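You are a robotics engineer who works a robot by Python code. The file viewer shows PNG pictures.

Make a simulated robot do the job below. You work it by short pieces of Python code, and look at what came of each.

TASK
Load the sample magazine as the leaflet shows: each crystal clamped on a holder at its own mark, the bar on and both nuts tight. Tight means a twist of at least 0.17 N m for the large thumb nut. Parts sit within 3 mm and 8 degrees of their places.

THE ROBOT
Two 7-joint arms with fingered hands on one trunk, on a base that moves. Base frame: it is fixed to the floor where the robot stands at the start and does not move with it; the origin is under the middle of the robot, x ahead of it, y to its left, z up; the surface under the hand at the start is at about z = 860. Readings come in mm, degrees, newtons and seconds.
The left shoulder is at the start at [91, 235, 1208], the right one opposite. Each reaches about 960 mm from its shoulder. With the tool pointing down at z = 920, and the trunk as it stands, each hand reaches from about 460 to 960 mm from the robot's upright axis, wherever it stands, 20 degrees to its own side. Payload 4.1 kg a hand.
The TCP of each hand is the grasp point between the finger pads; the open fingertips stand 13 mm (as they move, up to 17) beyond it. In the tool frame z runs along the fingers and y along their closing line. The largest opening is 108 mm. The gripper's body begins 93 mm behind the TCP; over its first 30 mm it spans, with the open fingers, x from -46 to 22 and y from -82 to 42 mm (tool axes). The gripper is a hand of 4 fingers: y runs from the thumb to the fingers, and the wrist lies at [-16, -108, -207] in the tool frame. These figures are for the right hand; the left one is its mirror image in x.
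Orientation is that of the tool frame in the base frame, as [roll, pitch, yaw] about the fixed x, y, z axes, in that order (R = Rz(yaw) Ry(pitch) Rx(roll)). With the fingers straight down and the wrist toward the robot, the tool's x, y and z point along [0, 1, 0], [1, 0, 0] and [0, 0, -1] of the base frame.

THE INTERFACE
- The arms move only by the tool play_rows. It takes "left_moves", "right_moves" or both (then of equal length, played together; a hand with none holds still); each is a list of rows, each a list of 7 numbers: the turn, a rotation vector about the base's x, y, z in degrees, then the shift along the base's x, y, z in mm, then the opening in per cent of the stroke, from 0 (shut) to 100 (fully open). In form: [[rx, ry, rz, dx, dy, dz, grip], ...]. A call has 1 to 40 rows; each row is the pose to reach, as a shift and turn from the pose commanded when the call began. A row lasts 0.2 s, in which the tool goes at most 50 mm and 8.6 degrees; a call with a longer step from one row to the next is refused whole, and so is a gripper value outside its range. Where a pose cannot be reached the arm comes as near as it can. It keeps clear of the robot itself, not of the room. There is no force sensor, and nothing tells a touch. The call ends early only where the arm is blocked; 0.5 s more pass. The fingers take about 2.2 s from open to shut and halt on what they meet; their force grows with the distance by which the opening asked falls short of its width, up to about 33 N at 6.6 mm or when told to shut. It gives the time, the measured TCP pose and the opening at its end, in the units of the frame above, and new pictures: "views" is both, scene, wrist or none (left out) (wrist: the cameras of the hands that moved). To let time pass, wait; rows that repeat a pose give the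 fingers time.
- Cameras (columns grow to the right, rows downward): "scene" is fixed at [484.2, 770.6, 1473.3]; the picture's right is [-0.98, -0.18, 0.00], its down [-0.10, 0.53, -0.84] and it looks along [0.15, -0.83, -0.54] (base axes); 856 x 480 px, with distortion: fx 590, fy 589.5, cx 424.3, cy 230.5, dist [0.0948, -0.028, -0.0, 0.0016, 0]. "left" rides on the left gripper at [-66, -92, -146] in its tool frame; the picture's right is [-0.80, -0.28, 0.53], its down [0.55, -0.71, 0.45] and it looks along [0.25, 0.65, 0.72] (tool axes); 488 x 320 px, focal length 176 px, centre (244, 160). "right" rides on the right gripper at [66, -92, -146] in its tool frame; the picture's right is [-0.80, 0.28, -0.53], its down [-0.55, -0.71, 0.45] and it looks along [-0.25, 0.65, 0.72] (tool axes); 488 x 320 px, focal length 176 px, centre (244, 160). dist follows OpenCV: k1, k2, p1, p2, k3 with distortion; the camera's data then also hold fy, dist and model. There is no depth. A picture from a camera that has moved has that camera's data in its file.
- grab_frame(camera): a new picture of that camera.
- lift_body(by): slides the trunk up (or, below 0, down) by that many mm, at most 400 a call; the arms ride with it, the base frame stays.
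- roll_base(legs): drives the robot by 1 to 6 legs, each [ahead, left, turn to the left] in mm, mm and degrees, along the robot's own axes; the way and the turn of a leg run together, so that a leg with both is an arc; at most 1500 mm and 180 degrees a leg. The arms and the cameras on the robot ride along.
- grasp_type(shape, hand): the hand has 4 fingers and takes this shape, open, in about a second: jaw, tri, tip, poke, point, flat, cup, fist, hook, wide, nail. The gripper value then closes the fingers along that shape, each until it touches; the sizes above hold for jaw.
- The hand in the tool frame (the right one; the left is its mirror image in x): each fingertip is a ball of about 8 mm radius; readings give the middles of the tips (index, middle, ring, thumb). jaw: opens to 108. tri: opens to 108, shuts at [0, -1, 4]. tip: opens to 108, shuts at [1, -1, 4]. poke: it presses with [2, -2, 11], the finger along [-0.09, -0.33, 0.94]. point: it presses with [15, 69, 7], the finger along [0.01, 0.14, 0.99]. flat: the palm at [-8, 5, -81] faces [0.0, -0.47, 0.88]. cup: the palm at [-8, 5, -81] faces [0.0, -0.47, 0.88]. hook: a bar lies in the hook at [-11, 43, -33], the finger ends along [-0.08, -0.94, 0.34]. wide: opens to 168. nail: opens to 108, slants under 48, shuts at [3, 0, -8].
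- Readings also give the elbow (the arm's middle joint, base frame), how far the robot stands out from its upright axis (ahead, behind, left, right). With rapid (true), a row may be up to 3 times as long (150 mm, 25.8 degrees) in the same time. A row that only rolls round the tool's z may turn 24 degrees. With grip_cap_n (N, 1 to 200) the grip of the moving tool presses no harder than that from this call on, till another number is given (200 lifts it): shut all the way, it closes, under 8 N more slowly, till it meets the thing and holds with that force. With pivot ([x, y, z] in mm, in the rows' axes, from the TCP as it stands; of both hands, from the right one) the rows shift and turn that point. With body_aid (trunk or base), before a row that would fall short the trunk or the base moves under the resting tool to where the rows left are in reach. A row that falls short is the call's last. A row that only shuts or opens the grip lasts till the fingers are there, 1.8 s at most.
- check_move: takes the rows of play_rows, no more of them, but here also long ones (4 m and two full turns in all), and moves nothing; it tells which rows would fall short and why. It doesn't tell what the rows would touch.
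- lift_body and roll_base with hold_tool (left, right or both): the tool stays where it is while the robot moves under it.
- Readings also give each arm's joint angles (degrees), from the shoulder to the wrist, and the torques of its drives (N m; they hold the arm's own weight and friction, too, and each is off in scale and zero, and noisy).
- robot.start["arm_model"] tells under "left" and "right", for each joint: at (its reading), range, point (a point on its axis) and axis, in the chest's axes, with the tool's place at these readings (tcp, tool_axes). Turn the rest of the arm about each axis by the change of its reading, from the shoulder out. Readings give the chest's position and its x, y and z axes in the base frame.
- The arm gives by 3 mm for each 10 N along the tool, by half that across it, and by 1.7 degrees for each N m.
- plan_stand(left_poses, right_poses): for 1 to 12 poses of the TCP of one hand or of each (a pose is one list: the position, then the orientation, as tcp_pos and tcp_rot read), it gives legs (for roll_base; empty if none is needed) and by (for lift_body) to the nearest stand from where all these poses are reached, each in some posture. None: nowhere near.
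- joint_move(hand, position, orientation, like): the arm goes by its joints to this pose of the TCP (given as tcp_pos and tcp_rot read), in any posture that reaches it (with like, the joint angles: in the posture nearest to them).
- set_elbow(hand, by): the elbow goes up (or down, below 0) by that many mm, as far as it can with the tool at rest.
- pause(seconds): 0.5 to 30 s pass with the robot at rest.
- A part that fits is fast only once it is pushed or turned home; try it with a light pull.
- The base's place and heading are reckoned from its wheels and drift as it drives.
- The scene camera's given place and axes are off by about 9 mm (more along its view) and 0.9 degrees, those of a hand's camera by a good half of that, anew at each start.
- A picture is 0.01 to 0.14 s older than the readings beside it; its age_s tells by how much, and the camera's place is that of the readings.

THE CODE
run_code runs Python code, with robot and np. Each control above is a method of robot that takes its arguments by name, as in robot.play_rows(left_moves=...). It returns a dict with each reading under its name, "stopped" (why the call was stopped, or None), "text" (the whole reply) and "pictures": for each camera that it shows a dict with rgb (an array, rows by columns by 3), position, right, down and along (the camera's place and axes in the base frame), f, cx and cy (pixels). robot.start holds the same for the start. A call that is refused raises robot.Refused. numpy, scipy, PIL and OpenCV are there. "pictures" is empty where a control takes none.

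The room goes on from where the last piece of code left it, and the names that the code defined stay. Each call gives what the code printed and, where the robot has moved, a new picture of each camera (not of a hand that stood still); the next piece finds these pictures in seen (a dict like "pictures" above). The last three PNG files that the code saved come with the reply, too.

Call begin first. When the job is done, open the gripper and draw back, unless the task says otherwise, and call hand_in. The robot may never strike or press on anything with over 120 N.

Request:
begin()

```text
The code runs in /workdir/runs/start0.
t: 0.0
left_tcp_pos: [626.2, 130.0, 1121.1]
left_tcp_rot: [-179.8, 0.0, 90.0]
left_opening: 107.5
left_shape: jaw
left_fingertips: [[-9.0, 61.2, 3.7], [10.0, 60.1, 4.3], [28.1, 62.1, -0.3], [7.2, -61.2, 2.0]]
left_joint angles: [72.5, 51.0, -47.9, 123.9, 58.6, -101.9, 76.9]
left_joint torques: [19.67, 11.33, 7.9, -1.51, -1.75, -0.15, 0.27]
left_elbow: [414.9, 442.5, 1190.0]
right_tcp_pos: [601.6, -304.2, 1208.5]
right_tcp_rot: [-180.0, -0.1, 90.0]
right_opening: 107.7
right_shape: jaw
right_fingertips: [[9.4, 60.8, 3.5], [-9.6, 61.6, 3.9], [-28.0, 62.2, -0.4], [-6.4, -61.5, 1.6]]
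right_joint angles: [68.9, 72.4, -26.0, 100.2, -105.5, 97.5, -143.4]
right_joint torques: [25.72, 5.78, 6.62, -0.82, 0.45, -0.87, 0.15]
right_elbow: [315.5, -544.1, 1242.0]
trunk travel left (down, up): [-700.0, 240.0]
robot x, y, heading: [-0.3, -0.2, 0.0]
stands out: [708.0, 289.0, 518.0, 627.0]
chest position: [5.7, -1.1, 1192.5]
chest axes: [[1.0, 0.0, -0.0043], [0.0, 1.0, 0.0007], [0.0043, -0.0007, 1.0]]
at 0 s; pictures: scene, right, left
```

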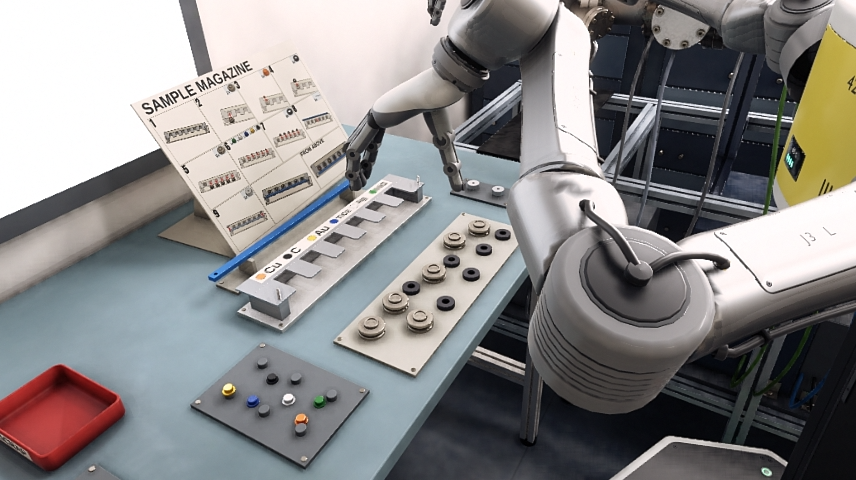

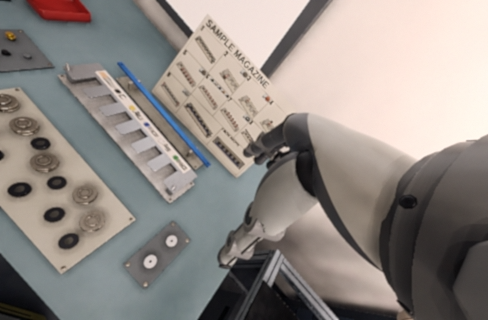

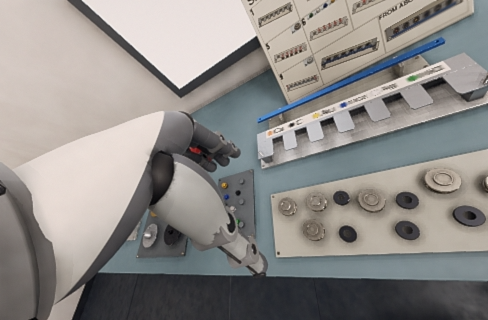

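```python
import cv2, json
from PIL import Image
print(robot.start.keys())
P=robot.start['pictures']
for k,v in P.items():
    print(k,{a:(b if a!='rgb' else b.shape) for a,b in v.items()})
def save(im,name,box=None,s=1):
    if isinstance(im,dict): im=im['rgb']
    if box is not None: im=im[box[1]:box[3],box[0]:box[2]]
    im=cv2.resize(np.ascontiguousarray(im),None,fx=s,fy=s,interpolation=cv2.INTER_CUBIC)
    Image.fromarray(im).save(name)
save(P['scene'],'a.png',(120,40,360,270),5)
save(P['scene'],'b.png',(180,160,540,480),3.5)
print(robot.start['arm_model'])
print(robot.start['text'])
```

```text
dict_keys(['stopped', 'text', 't', 'left_tcp_pos', 'left_tcp_rot', 'left_opening', 'left_shape', 'left_fingertips', 'left_joint angles', 'left_joint torques', 'left_elbow', 'right_tcp_pos', 'right_tcp_rot', 'right_opening', 'right_shape', 'right_fingertips', 'right_joint angles', 'right_joint torques', 'right_elbow', 'trunk travel left (down, up)', 'robot x, y, heading', 'stands out', 'chest position', 'chest axes', 'pictures', 'arm_model'])
scene {'position': array([ 484.2,  770.6, 1473.3]), 'right': array([-0.9842, -0.1771,  0.    ]), 'down': array([-0.0961,  0.534 , -0.84  ]), 'along': array([ 0.1487, -0.8267, -0.5426]), 'f': 590.0, 'cx': 424.3, 'cy': 230.5, 'fy': 589.5, 'dist': array([ 0.0948, -0.028 , -0.    ,  0.0016,  0.    ]), 'model': 'radial', 'age_s': 0.036, 'rgb': (480, 856, 3)}
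right {'position': array([ 510.6, -239.6, 1354.5]), 'right': array([ 0.2834, -0.7989,  0.5305]), 'down': array([-0.7062, -0.548 , -0.4482]), 'along': array([ 0.6488, -0.2476, -0.7195]), 'f': 175.7, 'cx': 244.0, 'cy': 160.0, 'age_s': 0.037, 'rgb': (320, 488, 3)}
left {'position': array([ 535.1,   63.5, 1265.6]), 'right': array([-0.2841, -0.797 , -0.5329]), 'down': array([-0.7061,  0.55  , -0.4461]), 'along': array([ 0.6487,  0.2497, -0.719 ]), 'f': 175.7, 'cx': 244.0, 'cy': 160.0, 'age_s': 0.018, 'rgb': (320, 488, 3)}
{'left': {'at': [72.5, 50.97, -47.95, 123.87, 58.58, -101.89, 76.88], 'range': [[-66.0, 170.0], [-23.0, 147.0], [-147.0, 147.0], [2.0, 144.0], [-164.0, 164.0], [-115.0, 115.0], [-172.0, 172.0]], 'point': [[64.9, 166.5, 0.5], [85.6, 235.6, 15.0], [176.7, 305.1, 6.8], [407.9, 443.9, -2.5], [444.5, 346.1, 32.8], [506.4, 147.0, 138.5], [539.8, 147.0, 94.8]], 'axis': [[0.0013, -0.9556, -0.2948], [0.2967, -0.2812, 0.9126], [-0.793, -0.605, 0.0714], [0.1361, -0.2902, -0.9472], [-0.0511, 0.9528, -0.2992], [-0.7733, -0.2273, -0.5919], [-0.6079, 0.0006, 0.794]], 'slides': [False, False, False, False, False, False, False], 'tcp': [616.2, 130.6, -67.6], 'tool_axes': [[0.0001, 1.0, -0.0006], [1.0, -0.0001, 0.0076], [0.0076, -0.0006, -1.0]]}, 'right': {'at': [68.91, 72.36, -26.02, 100.2, -105.54, 97.55, -143.39], 'range': [[-66.0, 170.0], [-23.0, 147.0], [-147.0, 147.0], [2.0, 144.0], [-164.0, 164.0], [-115.0, 115.0], [-172.0, 172.0]], 'point': [[64.9, -164.8, 0.7], [85.1, -234.3, 14.1], [146.3, -331.3, 19.8], [309.8, -543.6, 52.1], [388.3, -504.8, 119.0], [481.3, -319.6, 227.3], [514.7, -319.6, 183.6]], 'axis': [[-0.0013, -0.9551, 0.2962], [-0.3559, -0.2764, -0.8927], [0.5327, -0.8449, 0.0492], [-0.5339, -0.2903, 0.7942], [0.552, 0.5918, 0.5874], [-0.4741, 0.8023, -0.3627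], [0.6075, -0.0001, -0.7943]], 'slides': [False, False, False, False, False, False, False], 'tcp': [591.0, -303.5, 21.1], 'tool_axes': [[-0.0006, 1.0, -0.0005], [1.0, 0.0006, 0.0071], [0.0071, -0.0005, -1.0]]}}
t: 0.0
left_tcp_pos: [626.2, 130.0, 1121.1]
left_tcp_rot: [-179.8, 0.0, 90.0]
left_opening: 107.5
left_shape: jaw
left_fingertips: [[-9.0, 61.2, 3.7], [10.0, 60.1, 4.3], [28.1, 62.1, -0.3], [7.2, -61.2, 2.0]]
left_joint angles: [72.5, 51.0, -47.9, 123.9, 58.6, -101.9, 76.9]
left_joint torques: [19.67, 11.33, 7.9, -1.51, -1.75, -0.15, 0.27]
left_elbow: [414.9, 442.5, 1190.0]
right_tcp_pos: [601.6, -304.2, 1208.5]
right_tcp_rot: [-180.0, -0.1, 90.0]
right_opening: 107.7
right_shape: jaw
right_fingertips: [[9.4, 60.8, 3.5], [-9.6, 61.6, 3.9], [-28.0, 62.2, -0.4], [-6.4, -61.5, 1.6]]
right_joint angles: [68.9, 72.4, -26.0, 100.2, -105.5, 97.5, -143.4]
right_joint torques: [25.72, 5.78, 6.62, -0.82, 0.45, -0.87, 0.15]
right_elbow: [315.5, -544.1, 1242.0]
trunk travel left (down, up): [-700.0, 240.0]
robot x, y, heading: [-0.3, -0.2, 0.0]
stands out: [708.0, 289.0, 518.0, 627.0]
chest position: [5.7, -1.1, 1192.5]
chest axes: [[1.0, 0.0, -0.0043], [0.0, 1.0, 0.0007], [0.0043, -0.0007, 1.0]]
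at 0 s; pictures: a.png, b.png
```

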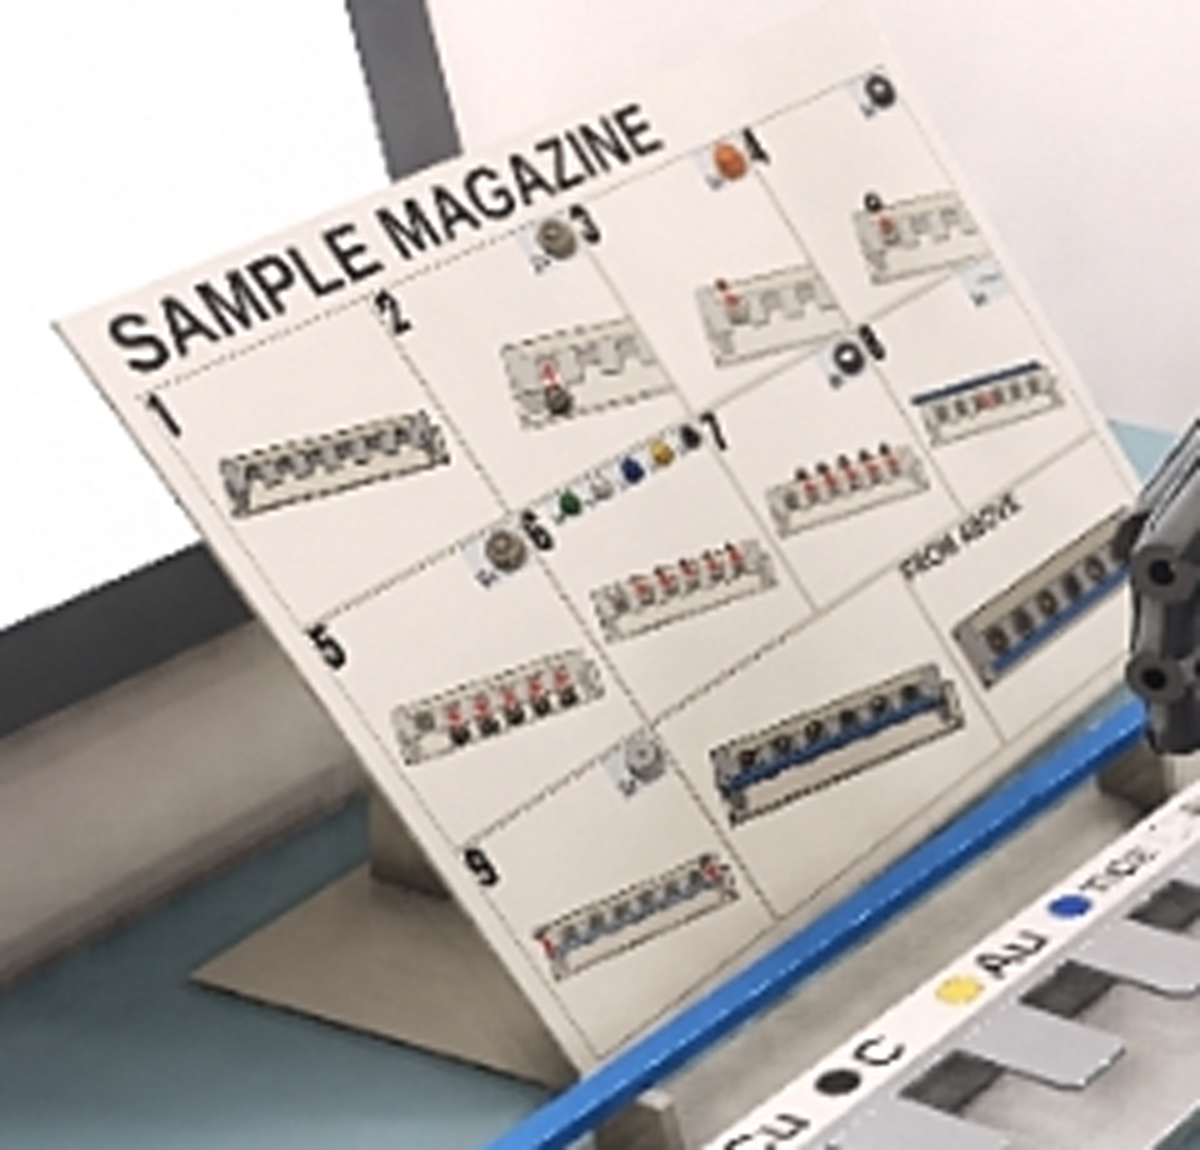

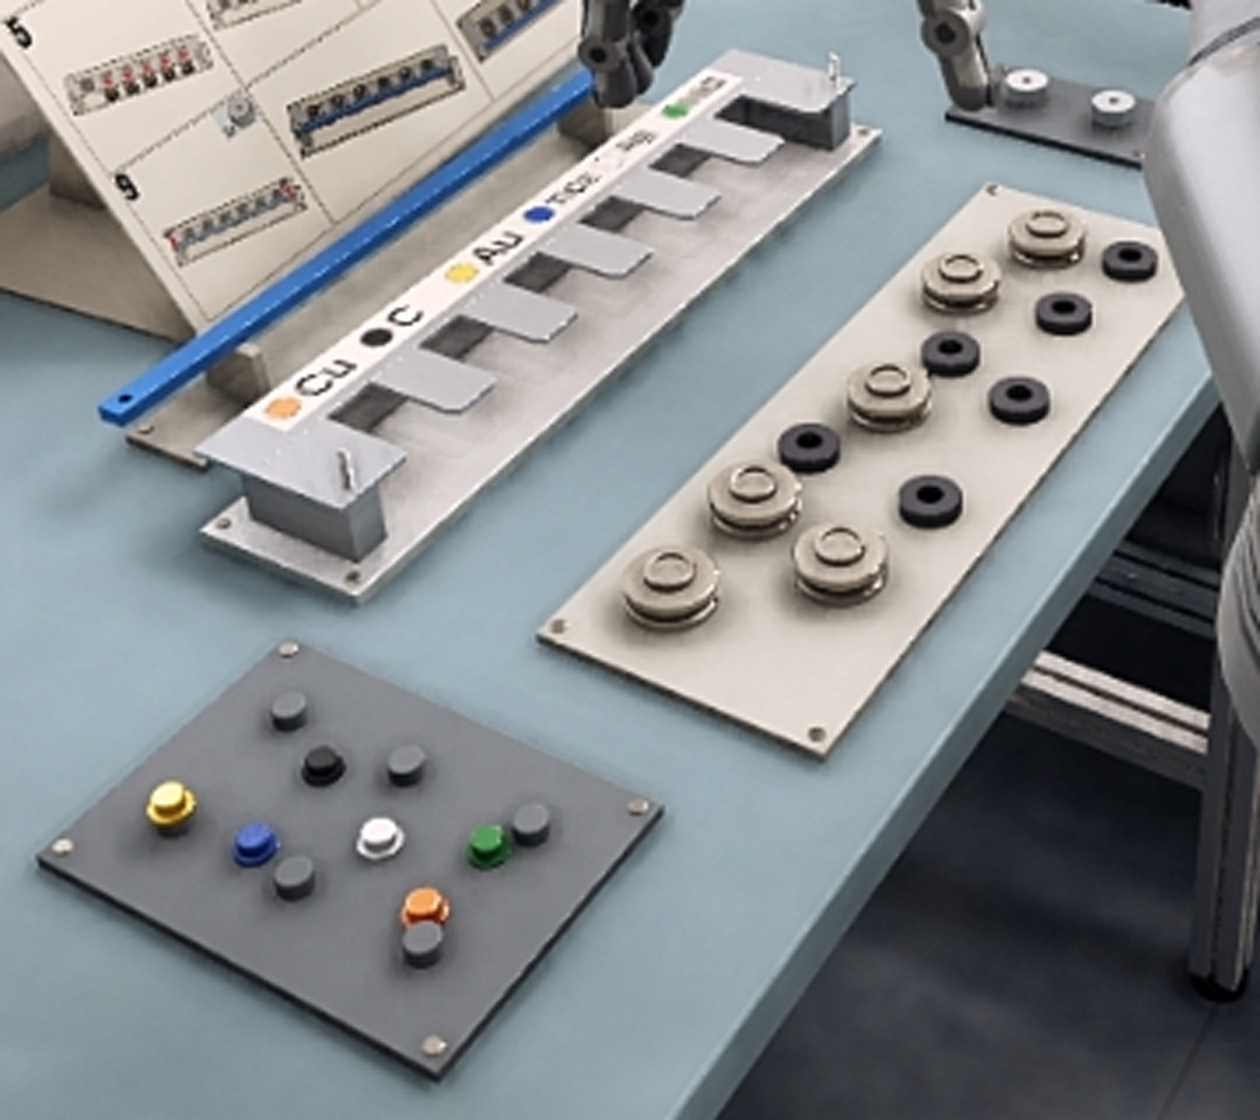

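```python
from scipy.spatial.transform import Rotation as Rot
np.set_printoptions(precision=1,suppress=True,linewidth=160)
def ray(c,u,v):
    if 'dist' in c:
        K=np.array([[c['f'],0,c['cx']],[0,c['fy'],c['cy']],[0,0,1]])
        x,y=cv2.undistortPoints(np.array([[[u,v]]],float),K,np.array(c['dist'],float))[0,0]
    else:
        x,y=(u-c['cx'])/c['f'],(v-c['cy'])/c['f']
    d=x*np.array(c['right'])+y*np.array(c['down'])+np.array(c['along'])
    return np.array(c['position'],float),d/np.linalg.norm(d)
def onz(c,u,v,z):
    o,d=ray(c,u,v); return o+d*(z-o[2])/d[2]
def proj(c,p):
    p=np.atleast_2d(np.array(p,float))-c['position']
    q=np.stack([p@c['right'],p@c['down'],p@c['along']],1)
    if 'dist' in c:
        K=np.array([[c['f'],0,c['cx']],[0,c['fy'],c['cy']],[0,0,1]])
        r=cv2.projectPoints(q,np.zeros(3),np.zeros(3),K,np.array(c['dist'],float))[0][:,0]
    else:
        r=q[:,:2]/q[:,2:]*c['f']+[c['cx'],c['cy']]
    return r[0] if len(r)==1 else r
def tri(obs):
    A=np.zeros((3,3));b=np.zeros(3)
    for c,u,v in obs:
        o,d=ray(c,u,v);M=np.eye(3)-np.outer(d,d);A+=M;b+=M@o
    p=np.linalg.solve(A,b)
    return p,[np.round(proj(c,p)-[u,v],1) for c,u,v in obs]
S0=P['scene'];L0=P['left'];R0=P['right']
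for n,(u,v) in dict(leafTL=(131,104),leafBL=(240,260),baseFL=(283,332),baseFR=(432,198),baseBL=(237,312),tray1=(334,342),tray2=(416,376),tray3=(463,212),cr1=(191,405),cr2=(305,468),cr3=(369,391),cr4=(262,343),nut1=(473,184),nut2=(498,190),bar1=(210,278),red=(60,420)).items():
    print(n,onz(S0,u,v,860))
print(tri([(S0,473,183),(R0,172,241)]))
print(tri([(S0,498,189),(R0,150,261)]))
print(tri([(S0,131,104),(R0,208,14)]))
print(tri([(S0,212,277),(R0,119,64),(L0,259,121)]))
print(tri([(S0,334,342),(L0,272,194)]))
print(tri([(S0,416,376),(L0,274,257)]))
save(L0,'a.png',s=3);save(R0,'b.png',s=3)
```

```text
leafTL [1568.3 -656.6  860. ]
leafBL [955.5 -11.7 860. ]
baseFL [811.7 151.  860. ]
baseFR [ 658.6 -290.2  860. ]
baseBL [899.4 119.7 860. ]
tray1 [729.8 158.6 860. ]
tray2 [598.  202.9 860. ]
tray3 [ 587.8 -245.2  860. ]
cr1 [876.4 300.5 860. ]
cr2 [699.  364.3 860. ]
cr3 [655.1 240.  860. ]
cr4 [833.  178.3 860. ]
nut1 [ 581.  -366.5  860. ]
nut2 [ 525.5 -348.9  860. ]
bar1 [982.   45.7 860. ]
red [1023.5  346.8  860. ]
(array([ 584.8, -308.7,  895.2]), [array([-4.1, -1. ]), array([-2.3,  3.9])])
(array([ 533.6, -288.6,  896.1]), [array([-5. , -0.7]), array([-3.2,  5.4])])
(array([1108.5,  -50.7, 1121.7]), [array([-0.5, -0.8]), array([-0.3,  0.4])])
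(array([951. ,  92. , 904.3]), [array([-3.1, -1.6]), array([-1.2, -0.9]), array([1.9, 0.8])])
(array([733.7, 165. , 870.5]), [array([-4.5, -2.6]), array([1.4, 2.8])])
(array([603.8, 216.6, 876.6]), [array([-6.2, -1.7]), array([1.9, 4.4])])
at 0 s; pictures: a.png, b.png
```

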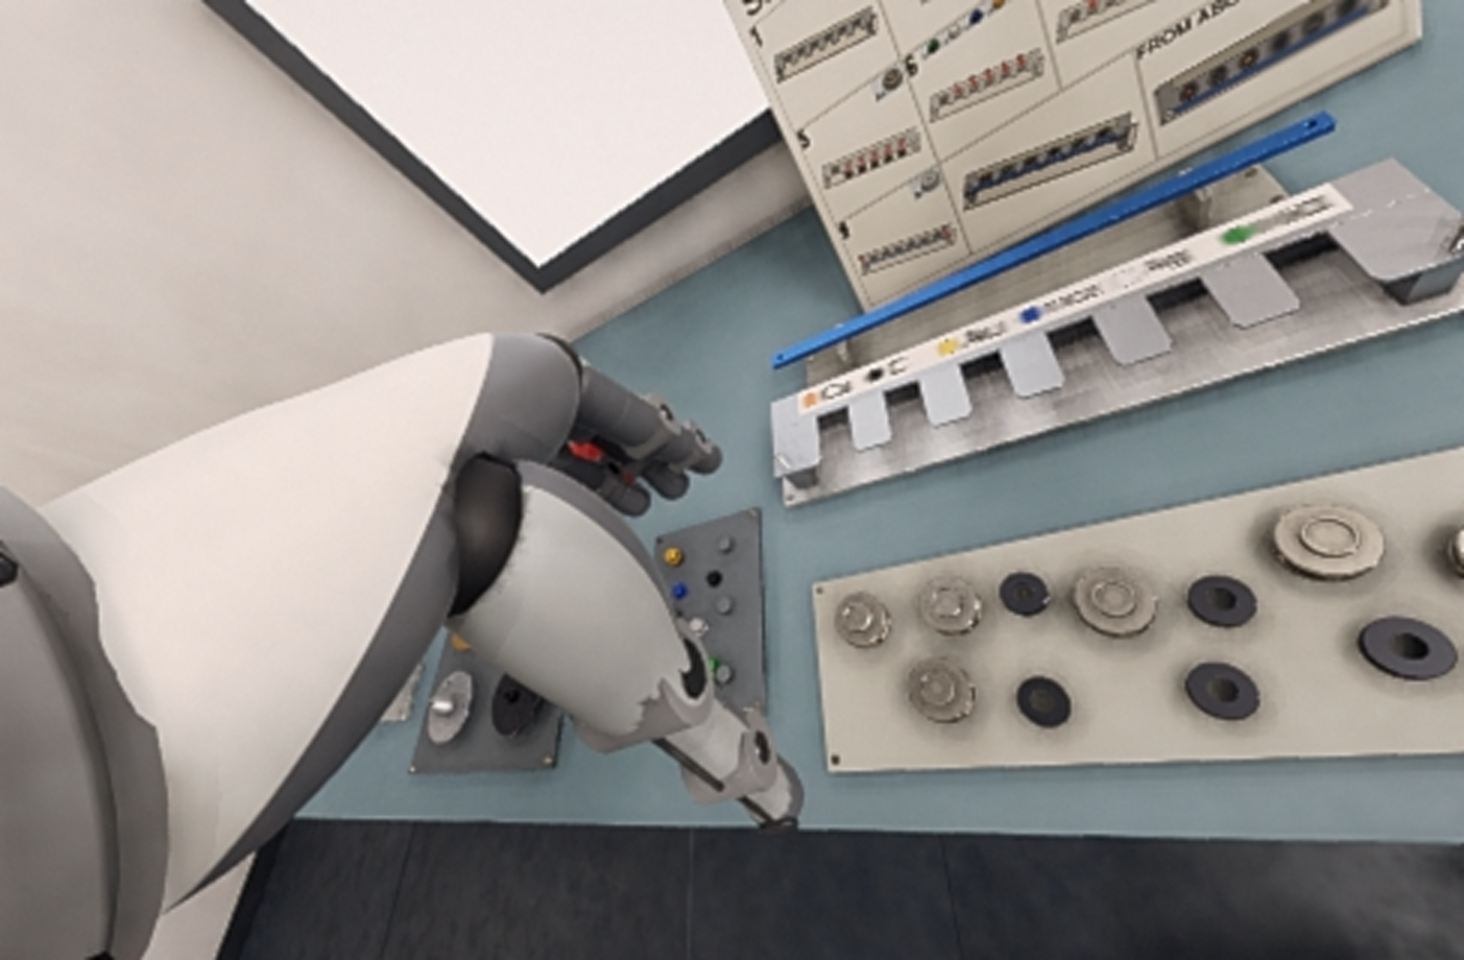

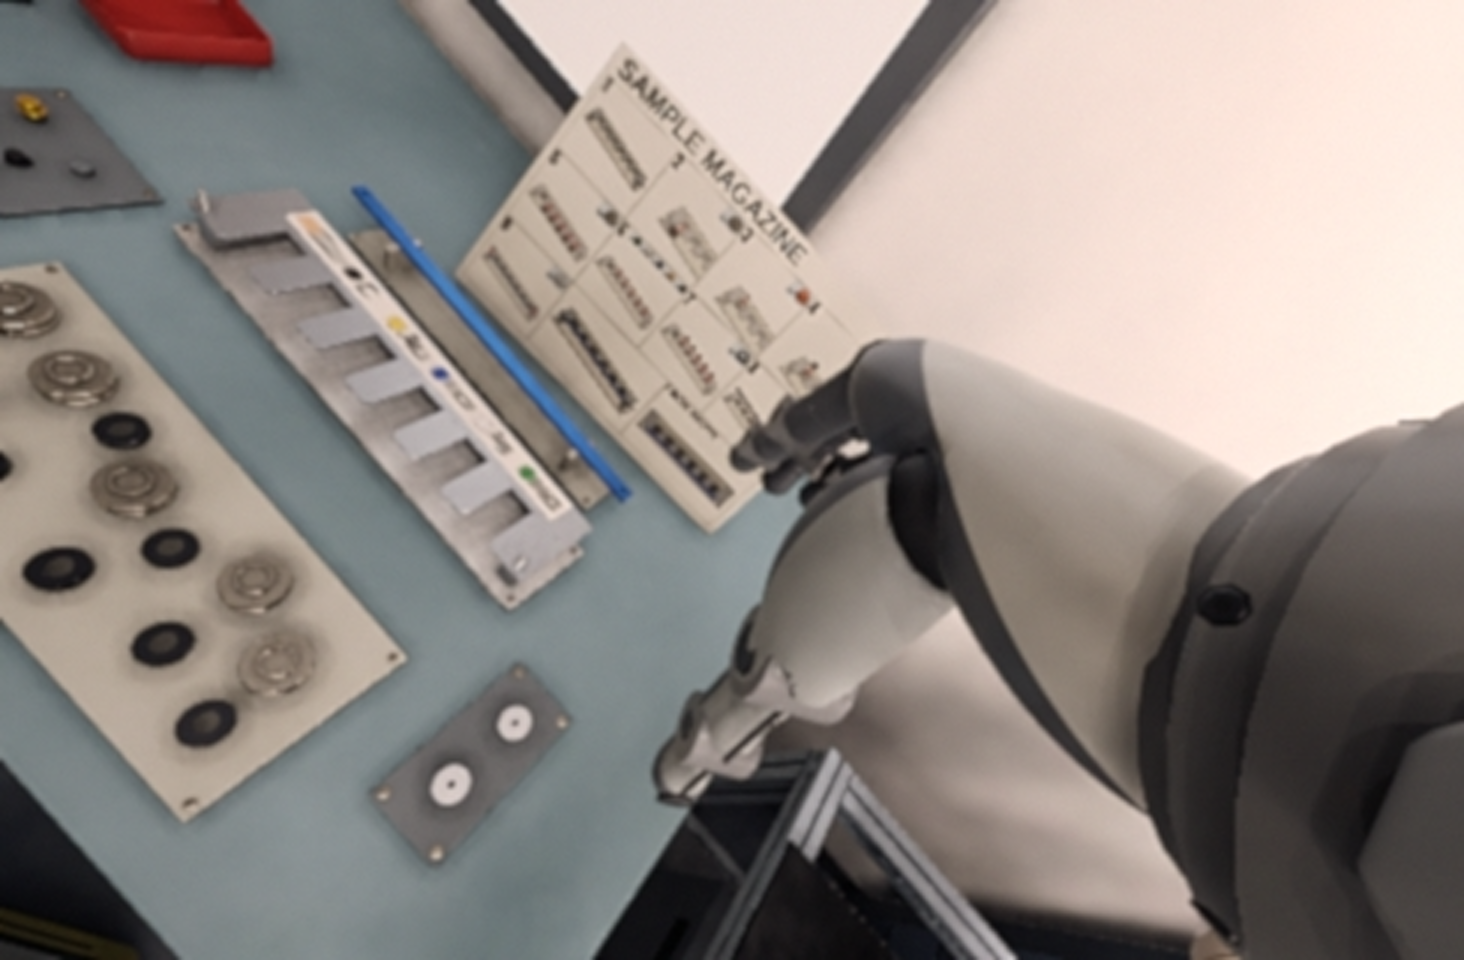

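```python
import time,pickle
ST=dict(robot.start)
LOG=[]
def rpy2R(r): return Rot.from_euler('xyz',r,degrees=True).as_matrix()
def R2rpy(R): return Rot.from_matrix(R).as_euler('xyz',degrees=True)
def rv(v): return Rot.from_rotvec(np.radians(np.array(v,float))).as_matrix()
def Rz(a): return rv([0,0,a])
RD=np.array([[0,1,0],[1,0,0],[0,0,-1.]])
def meas(h): return np.array(ST[h+'_tcp_pos'],float),rpy2R(ST[h+'_tcp_rot'])
CMD={h:meas(h) for h in('left','right')}
GR={'left':100.,'right':100.}
def upd(r):
    global ST
    for k,v in r.items():
        if k!='pictures': ST[k]=v
    return r
def sync(h=None):
    for k in ([h] if h else ['left','right']): CMD[k]=meas(k)
def mkrows(h,wps,step=40,astep=7.5):
    p0,R0_=CMD[h]; rows=[]; p,R,g=p0,R0_,GR[h]
    for w in wps:
        p1=p if w[0] is None else np.array(w[0],float); R1=R if w[1] is None else w[1]; g1=g if (len(w)<3 or w[2] is None) else w[2]
        st=w[3] if len(w)>3 else step
        dr=Rot.from_matrix(R1@R.T).as_rotvec()
        n=int(max(1,np.ceil(np.linalg.norm(p1-p)/st-1e-6),np.ceil(np.degrees(np.linalg.norm(dr))/astep-1e-6)))
        for i in range(1,n+1):
            s=i/n; Ri=Rot.from_rotvec(dr*s).as_matrix()@R
            rows.append(list(np.degrees(Rot.from_matrix(Ri@R0_.T).as_rotvec()))+list(p+(p1-p)*s-p0)+[float(g1)])
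        p,R,g=p1,R1,g1
    return [[float(x) for x in r] for r in rows],(p,R,g)
def show(h):
    p,R=meas(h); pc,Rc=CMD[h]
    print(h,'t=%.0f'%ST['t'],'pos',p,'rpy',np.array(ST[h+'_tcp_rot']),'err',p-pc,'aerr',np.degrees(Rot.from_matrix(R@Rc.T).as_rotvec()),'open',ST[h+'_opening'],'stopped',ST.get('stopped'))
def path(h,wps,step=40,astep=7.5,views='none',quiet=False,**kw):
    rows,(p,R,g)=mkrows(h,wps,step,astep)
    if len(rows)>40: raise ValueError('too many rows %d'%len(rows))
    if views!='none': kw['views']=views
    r=upd(robot.play_rows(**{h+'_moves':rows},**kw))
    GR[h]=g
    if r['stopped']:
        print('STOPPED',r['stopped']); sync(h)
    else: CMD[h]=(p,R)
    if not quiet: show(h)
    return r
def go(h,p=None,R=None,g=None,**kw): return path(h,[(p,R,g)],**kw)
def rel(h,d,R=None,g=None,**kw): return go(h,CMD[h][0]+np.array(d,float),R,g,**kw)
def chk(h,wps):
    rows,_=mkrows(h,wps,step=100,astep=20)
    r=robot.check_move(**{h+'_moves':rows}); print(r['text']); return r
def grab(c):
    r=robot.grab_frame(camera=c); upd(r); return r['pictures'][c]
for uv in [(380,480),(450,375),(528,275)]: print('edge',onz(S0,*uv,860))
for uv in [(100,272),(488,279)]: print('edgeL',onz(L0,*uv,860))
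print(tri([(S0,240,258),(R0,152,91),(L0,289,104)]))
print(tri([(R0,237,177),(L0,474,12)]))
print(tri([(S0,299,42),(R0,290,116)]))
chk('left',[([850,-20,1050],Rz(-25)@RD)])
chk('left',[([820,-150,1050],Rz(-35)@RD)])
```

```text
edge [609.  364.5 860. ]
edge [552.1 192.7 860. ]
edge [453.  -57.1 860. ]
edgeL [843.9 960.8 860. ]
edgeL [483.5 -48.1 860. ]
(array([962.7, -10.2, 873.1]), [array([-5.5, -4. ]), array([-1.6, -0.1]), array([2.5, 1.7])])
(array([ 857.3, -402.8,  878.9]), [array([ 0.2, -0.3]), array([0.4, 0.3])])
(array([ 951.6, -395.8, 1130.9]), [array([1.3, 2.5]), array([ 1.4, -1.4])])
every row is in reach
left fingertips at the last pose, as now bent (base frame): [[900.0, -54.0, 1046.0], [908.0, -37.0, 1046.0], [916.0, -21.0, 1050.0], [796.0, 12.0, 1048.0]]
every row is in reach
left fingertips at the last pose, as now bent (base frame): [[863.0, -193.0, 1046.0], [874.0, -177.0, 1046.0], [885.0, -163.0, 1050.0], [772.0, -109.0, 1048.0]]
at 0 s; pictures: scene
```

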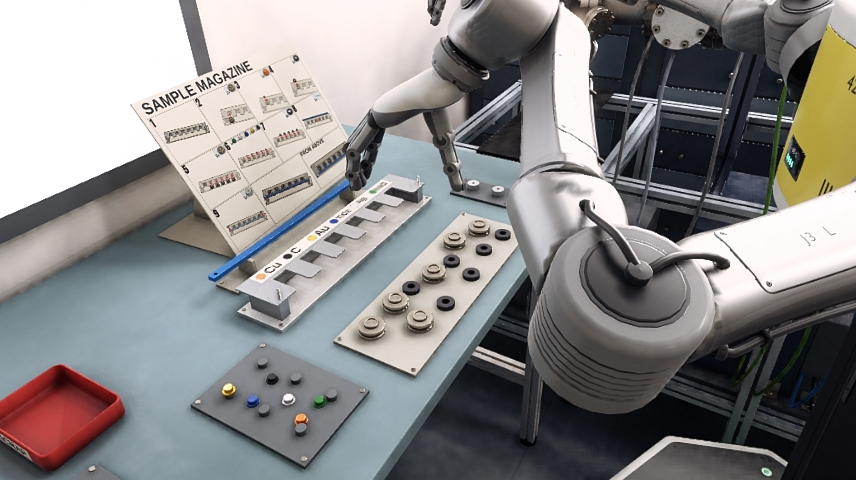

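```python
r=upd(robot.roll_base(legs=[[0,0,-20]]))
print(r['text']); sync()
def T(u,v,z): # table axes -> base
    return Rz(-20)@np.array([u,v,z],float)
def iT(p): return Rz(20)@np.array(p,float)
RT=Rz(-20)@RD
chk('left',[(T(860,200,1060),RT)])
```

```text
t: 3.8
left_tcp_pos: [639.3, 23.6, 1120.3]
left_tcp_rot: [-179.9, -0.2, 80.3]
left_opening: 107.5
left_shape: jaw
left_fingertips: [[-9.0, 61.2, 3.7], [10.0, 60.1, 4.3], [28.1, 62.1, -0.3], [7.2, -61.2, 2.0]]
left_joint angles: [72.6, 51.0, -48.0, 123.8, 58.6, -101.9, 76.8]
left_joint torques: [20.14, 10.87, 7.51, -1.45, -1.79, -0.22, 0.23]
left_elbow: [480.9, 367.9, 1188.6]
right_tcp_pos: [543.2, -401.2, 1208.3]
right_tcp_rot: [-179.8, -0.1, 80.4]
right_opening: 107.7
right_shape: jaw
right_fingertips: [[9.4, 60.8, 3.5], [-9.6, 61.6, 3.9], [-28.0, 62.2, -0.4], [-6.4, -61.5, 1.6]]
right_joint angles: [68.9, 72.3, -26.0, 100.1, -105.5, 97.5, -143.4]
right_joint torques: [25.73, 6.04, 6.56, -0.45, 0.48, -0.9, 0.17]
right_elbow: [219.0, -586.7, 1243.4]
trunk travel left (down, up): [-700.0, 240.0]
robot x, y, heading: [-0.7, 1.5, -9.7]
stands out: [708.0, 289.0, 518.0, 627.0]
chest position: [4.7, -1.5, 1193.0]
chest axes: [[0.9859, -0.1673, -0.0043], [0.1673, 0.9859, 0.0007], [0.0041, -0.0014, 1.0]]
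stopped in leg 1: the robot was blocked (the scanner: something stands in an arm's way); the commanded pose is now the measured one
every row is in reach
left fingertips at the last pose, as now bent (base frame): [[929.0, -135.0, 1057.0], [936.0, -118.0, 1057.0], [943.0, -101.0, 1061.0], [820.0, -79.0, 1059.0]]
at 4 s; pictures: scene, right, left
```

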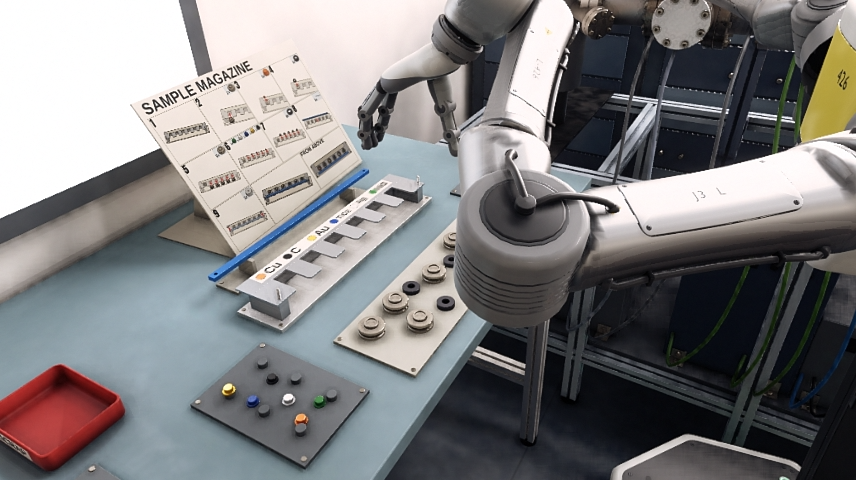

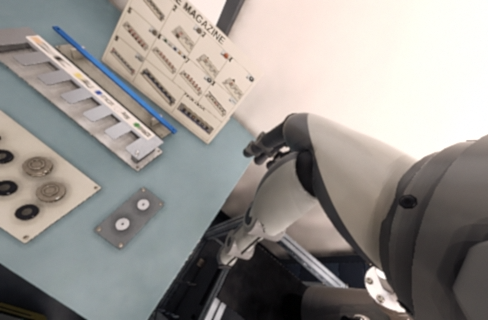

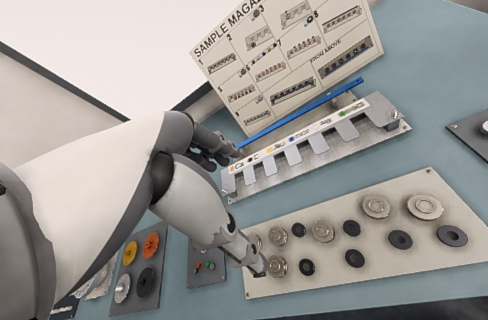

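```python
V1=dict(seen)
r=upd(robot.roll_base(legs=[[22,125,0]]))
print(r['stopped'],r['robot x, y, heading']); sync()
if not r['stopped']:
    V2={c:grab(c) for c in('left','right')}
    r=upd(robot.roll_base(legs=[[0,0,-20-r['robot x, y, heading'][2]]]))
    print(r['text']); sync()
```

```text
None [42.1, 119.5, -9.6]
t: 7.1
left_tcp_pos: [674.6, 25.6, 1120.3]
left_tcp_rot: [-179.8, -0.1, 69.9]
left_opening: 107.5
left_shape: jaw
left_fingertips: [[-9.0, 61.2, 3.7], [10.0, 60.1, 4.3], [28.1, 62.1, -0.3], [7.2, -61.2, 2.0]]
left_joint angles: [72.6, 50.9, -48.0, 123.8, 58.6, -101.9, 76.8]
left_joint torques: [19.75, 11.12, 7.98, -1.61, -1.84, -0.23, 0.21]
left_elbow: [582.7, 395.4, 1189.0]
right_tcp_pos: [503.3, -374.7, 1208.4]
right_tcp_rot: [-180.0, 0.0, 69.9]
right_opening: 107.7
right_shape: jaw
right_fingertips: [[9.4, 60.8, 3.5], [-9.6, 61.6, 3.9], [-28.0, 62.2, -0.4], [-6.4, -61.5, 1.6]]
right_joint angles: [68.9, 72.3, -26.0, 100.1, -105.5, 97.5, -143.4]
right_joint torques: [25.25, 6.03, 6.49, -0.6, 0.44, -0.91, 0.16]
right_elbow: [151.5, -500.1, 1244.3]
trunk travel left (down, up): [-700.0, 240.0]
robot x, y, heading: [47.1, 115.8, -20.1]
stands out: [708.0, 289.0, 518.0, 628.0]
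chest position: [46.9, 116.0, 1193.3]
chest axes: [[0.939, -0.3438, -0.0041], [0.3438, 0.939, 0.0013], [0.0035, -0.0026, 1.0]]
at 7 s; pictures: scene, right, left
```

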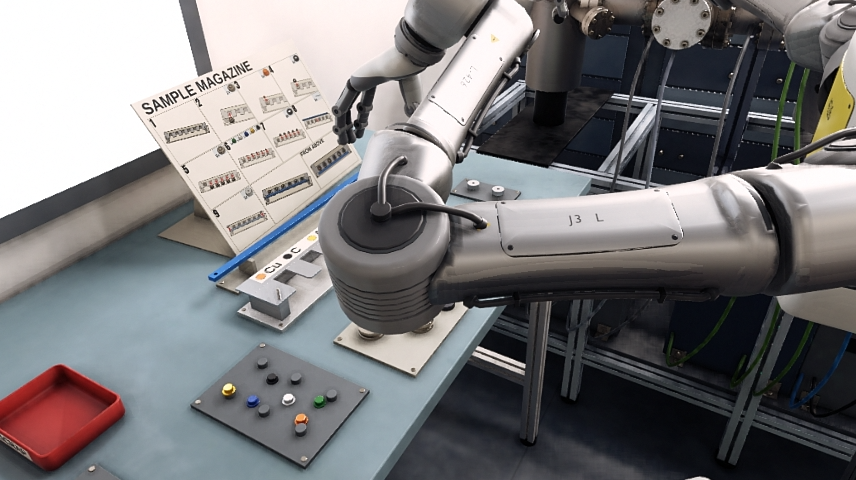

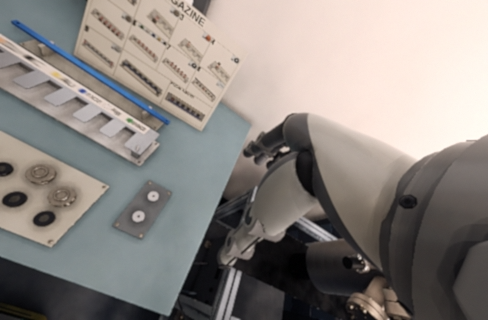

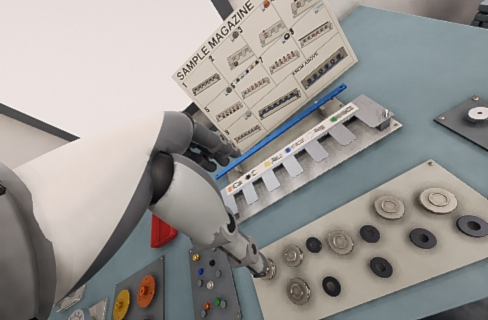

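```python
V3=dict(seen)
go('left',T(760,290,1080),RT,g=0)
A1=grab('left')
go('left',T(870,290,1030),RT)
A2=grab('left')
go('left',T(870,130,1030),RT)
A3=grab('left')
save(A1,'a.png',s=3);save(A2,'b.png',s=3);save(A3,'c.png',s=3)
print(ST['left_joint angles'])
```

```text
left t=8 pos [ 812.3   11.3 1081.1] rpy [-179.7   -0.1   69.9] err [-1.1 -1.3  1.1] aerr [ 0.2  0.2 -0.1] open 69.0 stopped None
left t=10 pos [ 916.7  -25.4 1029.3] rpy [-179.4    0.    69.9] err [-0.  -0.4 -0.7] aerr [ 0.2  0.6 -0.1] open 2.1 stopped None
left t=12 pos [ 863.2 -177.2 1028.1] rpy [-179.9   -0.2   69.9] err [ 1.2 -1.8 -1.9] aerr [ 0.2  0.  -0.1] open 0.0 stopped None
[84.4, 15.5, -60.0, 49.1, 48.9, -71.3, 51.0]
at 13 s; pictures: scene, left, a.png, b.png, c.png
```

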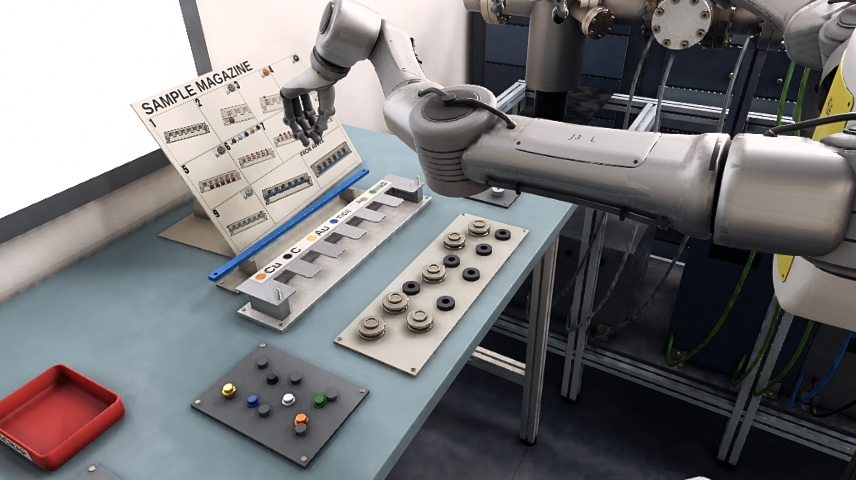

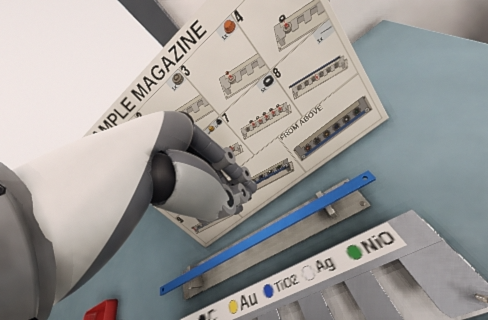

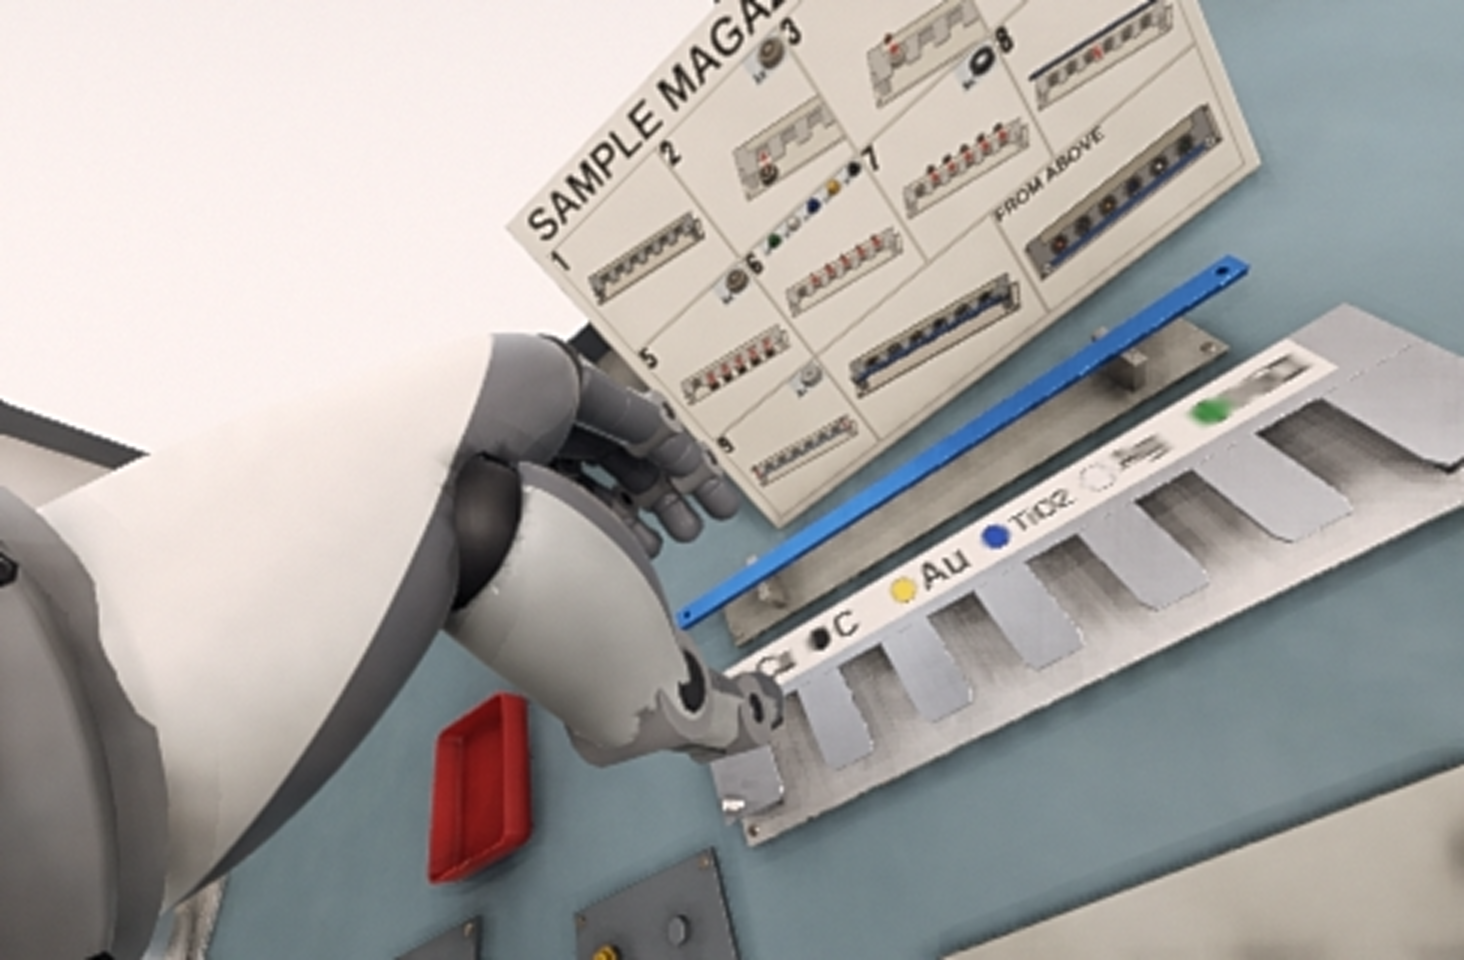

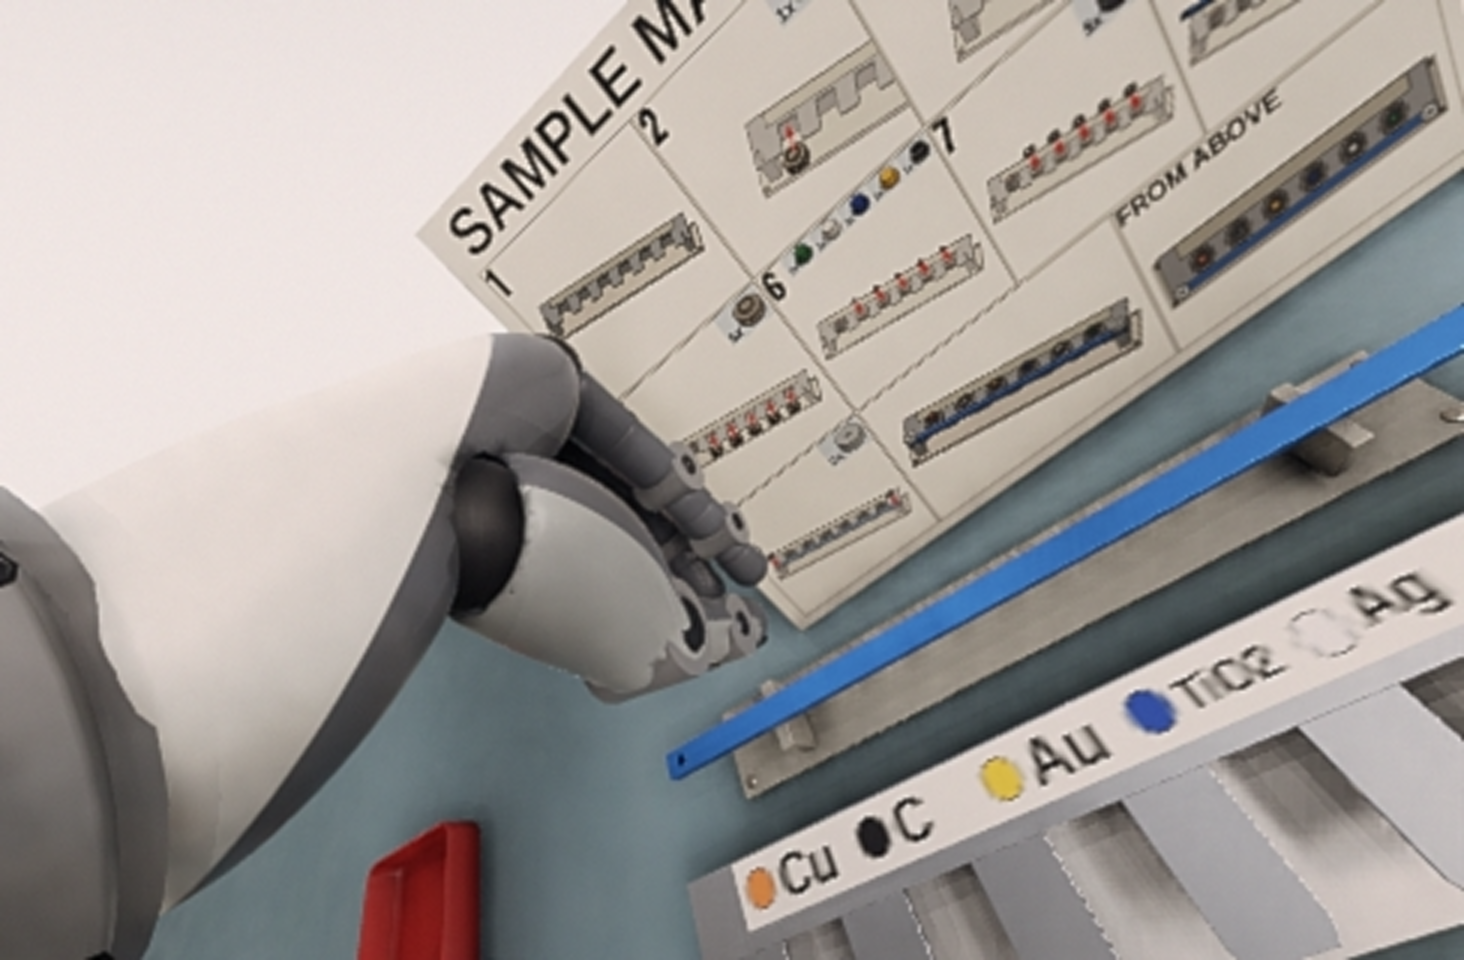

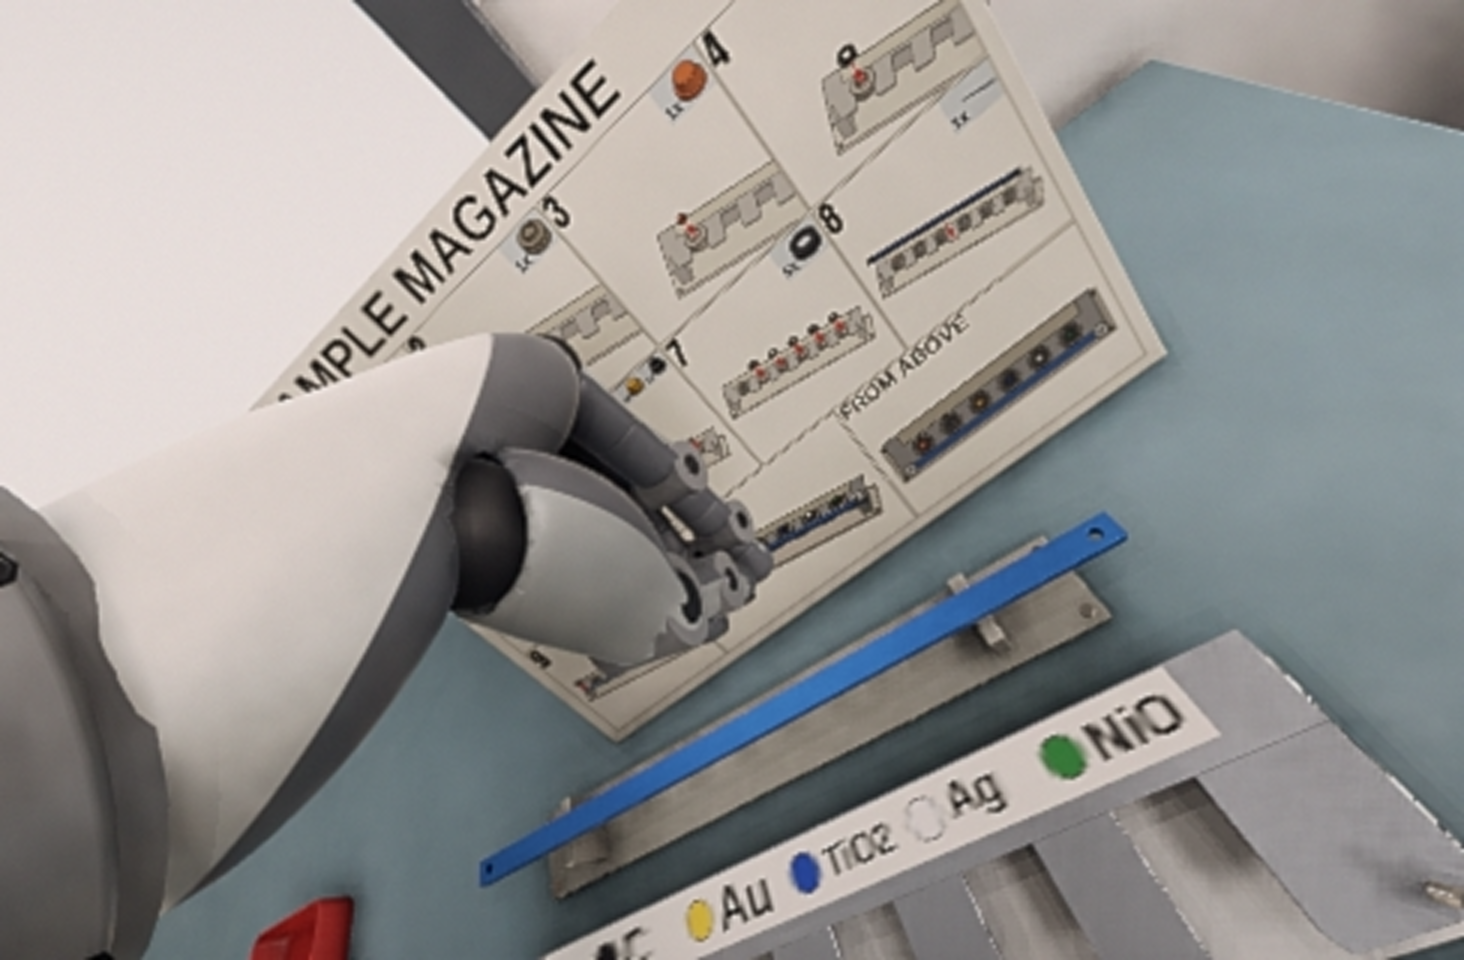

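```python
def t3(obs,s=3): 
    p,e=tri([(c,(u+.5)/s-.5,(v+.5)/s-.5) for c,u,v in obs]); print(iT(p),e); return p
BL=t3([(A1,780,528),(A2,805,630),(A3,617,742)])
BR=t3([(A1,1261,165),(A3,1167,352)])
TL=t3([(A1,507,227),(A2,416,233)])
t3([(A1,773,52),(A3,535,235)])
print('bar holes');t3([(A1,686,614),(A2,681,761),(A3,489,866)]);t3([(A1,1224,270),(A3,1096,533)])
print('Au');t3([(A1,904,589),(A2,1002,778),(A3,700,919)])
print('Ti');t3([(A1,995,536),(A2,1150,711),(A3,805,873)])
print('Ni');t3([(A1,1210,411),(A3,1063,757)])
for c in (A1,A2,A3): print(c['position'],c['right'],c['age_s'])
```

```text
[917.  323.7 868.2] [array([0.9, 0.3]), array([-0.4,  0.3]), array([-0.6, -0.6])]
[950.3 -91.2 872.9] [array([0.7, 0.1]), array([-0.8, -0.2])]
[1071.2  341.5 1127.2] [array([-0. , -0.1]), array([0. , 0.1])]
[1063.2  139.2 1094.6] [array([0.5, 1.2]), array([-1. , -1.2])]
bar holes
[872.2 412.  902.7] [array([1. , 0.6]), array([-0.5, -0.3]), array([-0.8, -0.5])]
[870.9   7.2 911.3] [array([0.8, 0.1]), array([-0.9, -0.3])]
Au
[802.8 257.3 905. ] [array([1. , 0.5]), array([-0.2,  0.1]), array([-1., -1.])]
Ti
[802.9 195.5 906.4] [array([1.2, 0.4]), array([-0.2,  0.4]), array([-1.2, -1.2])]
Ni
[803.   72.3 909.2] [array([1.2, 0.2]), array([-1.4, -0.8])]
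[ 706.5  -18.2 1226.9] [-0.5 -0.7 -0.5] 0.03
[ 810.9  -57.2 1176.7] [-0.5 -0.6 -0.5] 0.024
[ 756.1 -207.5 1173.8] [-0.5 -0.7 -0.5] 0.026
at 13 s; pictures: none, as the robot has not moved
```

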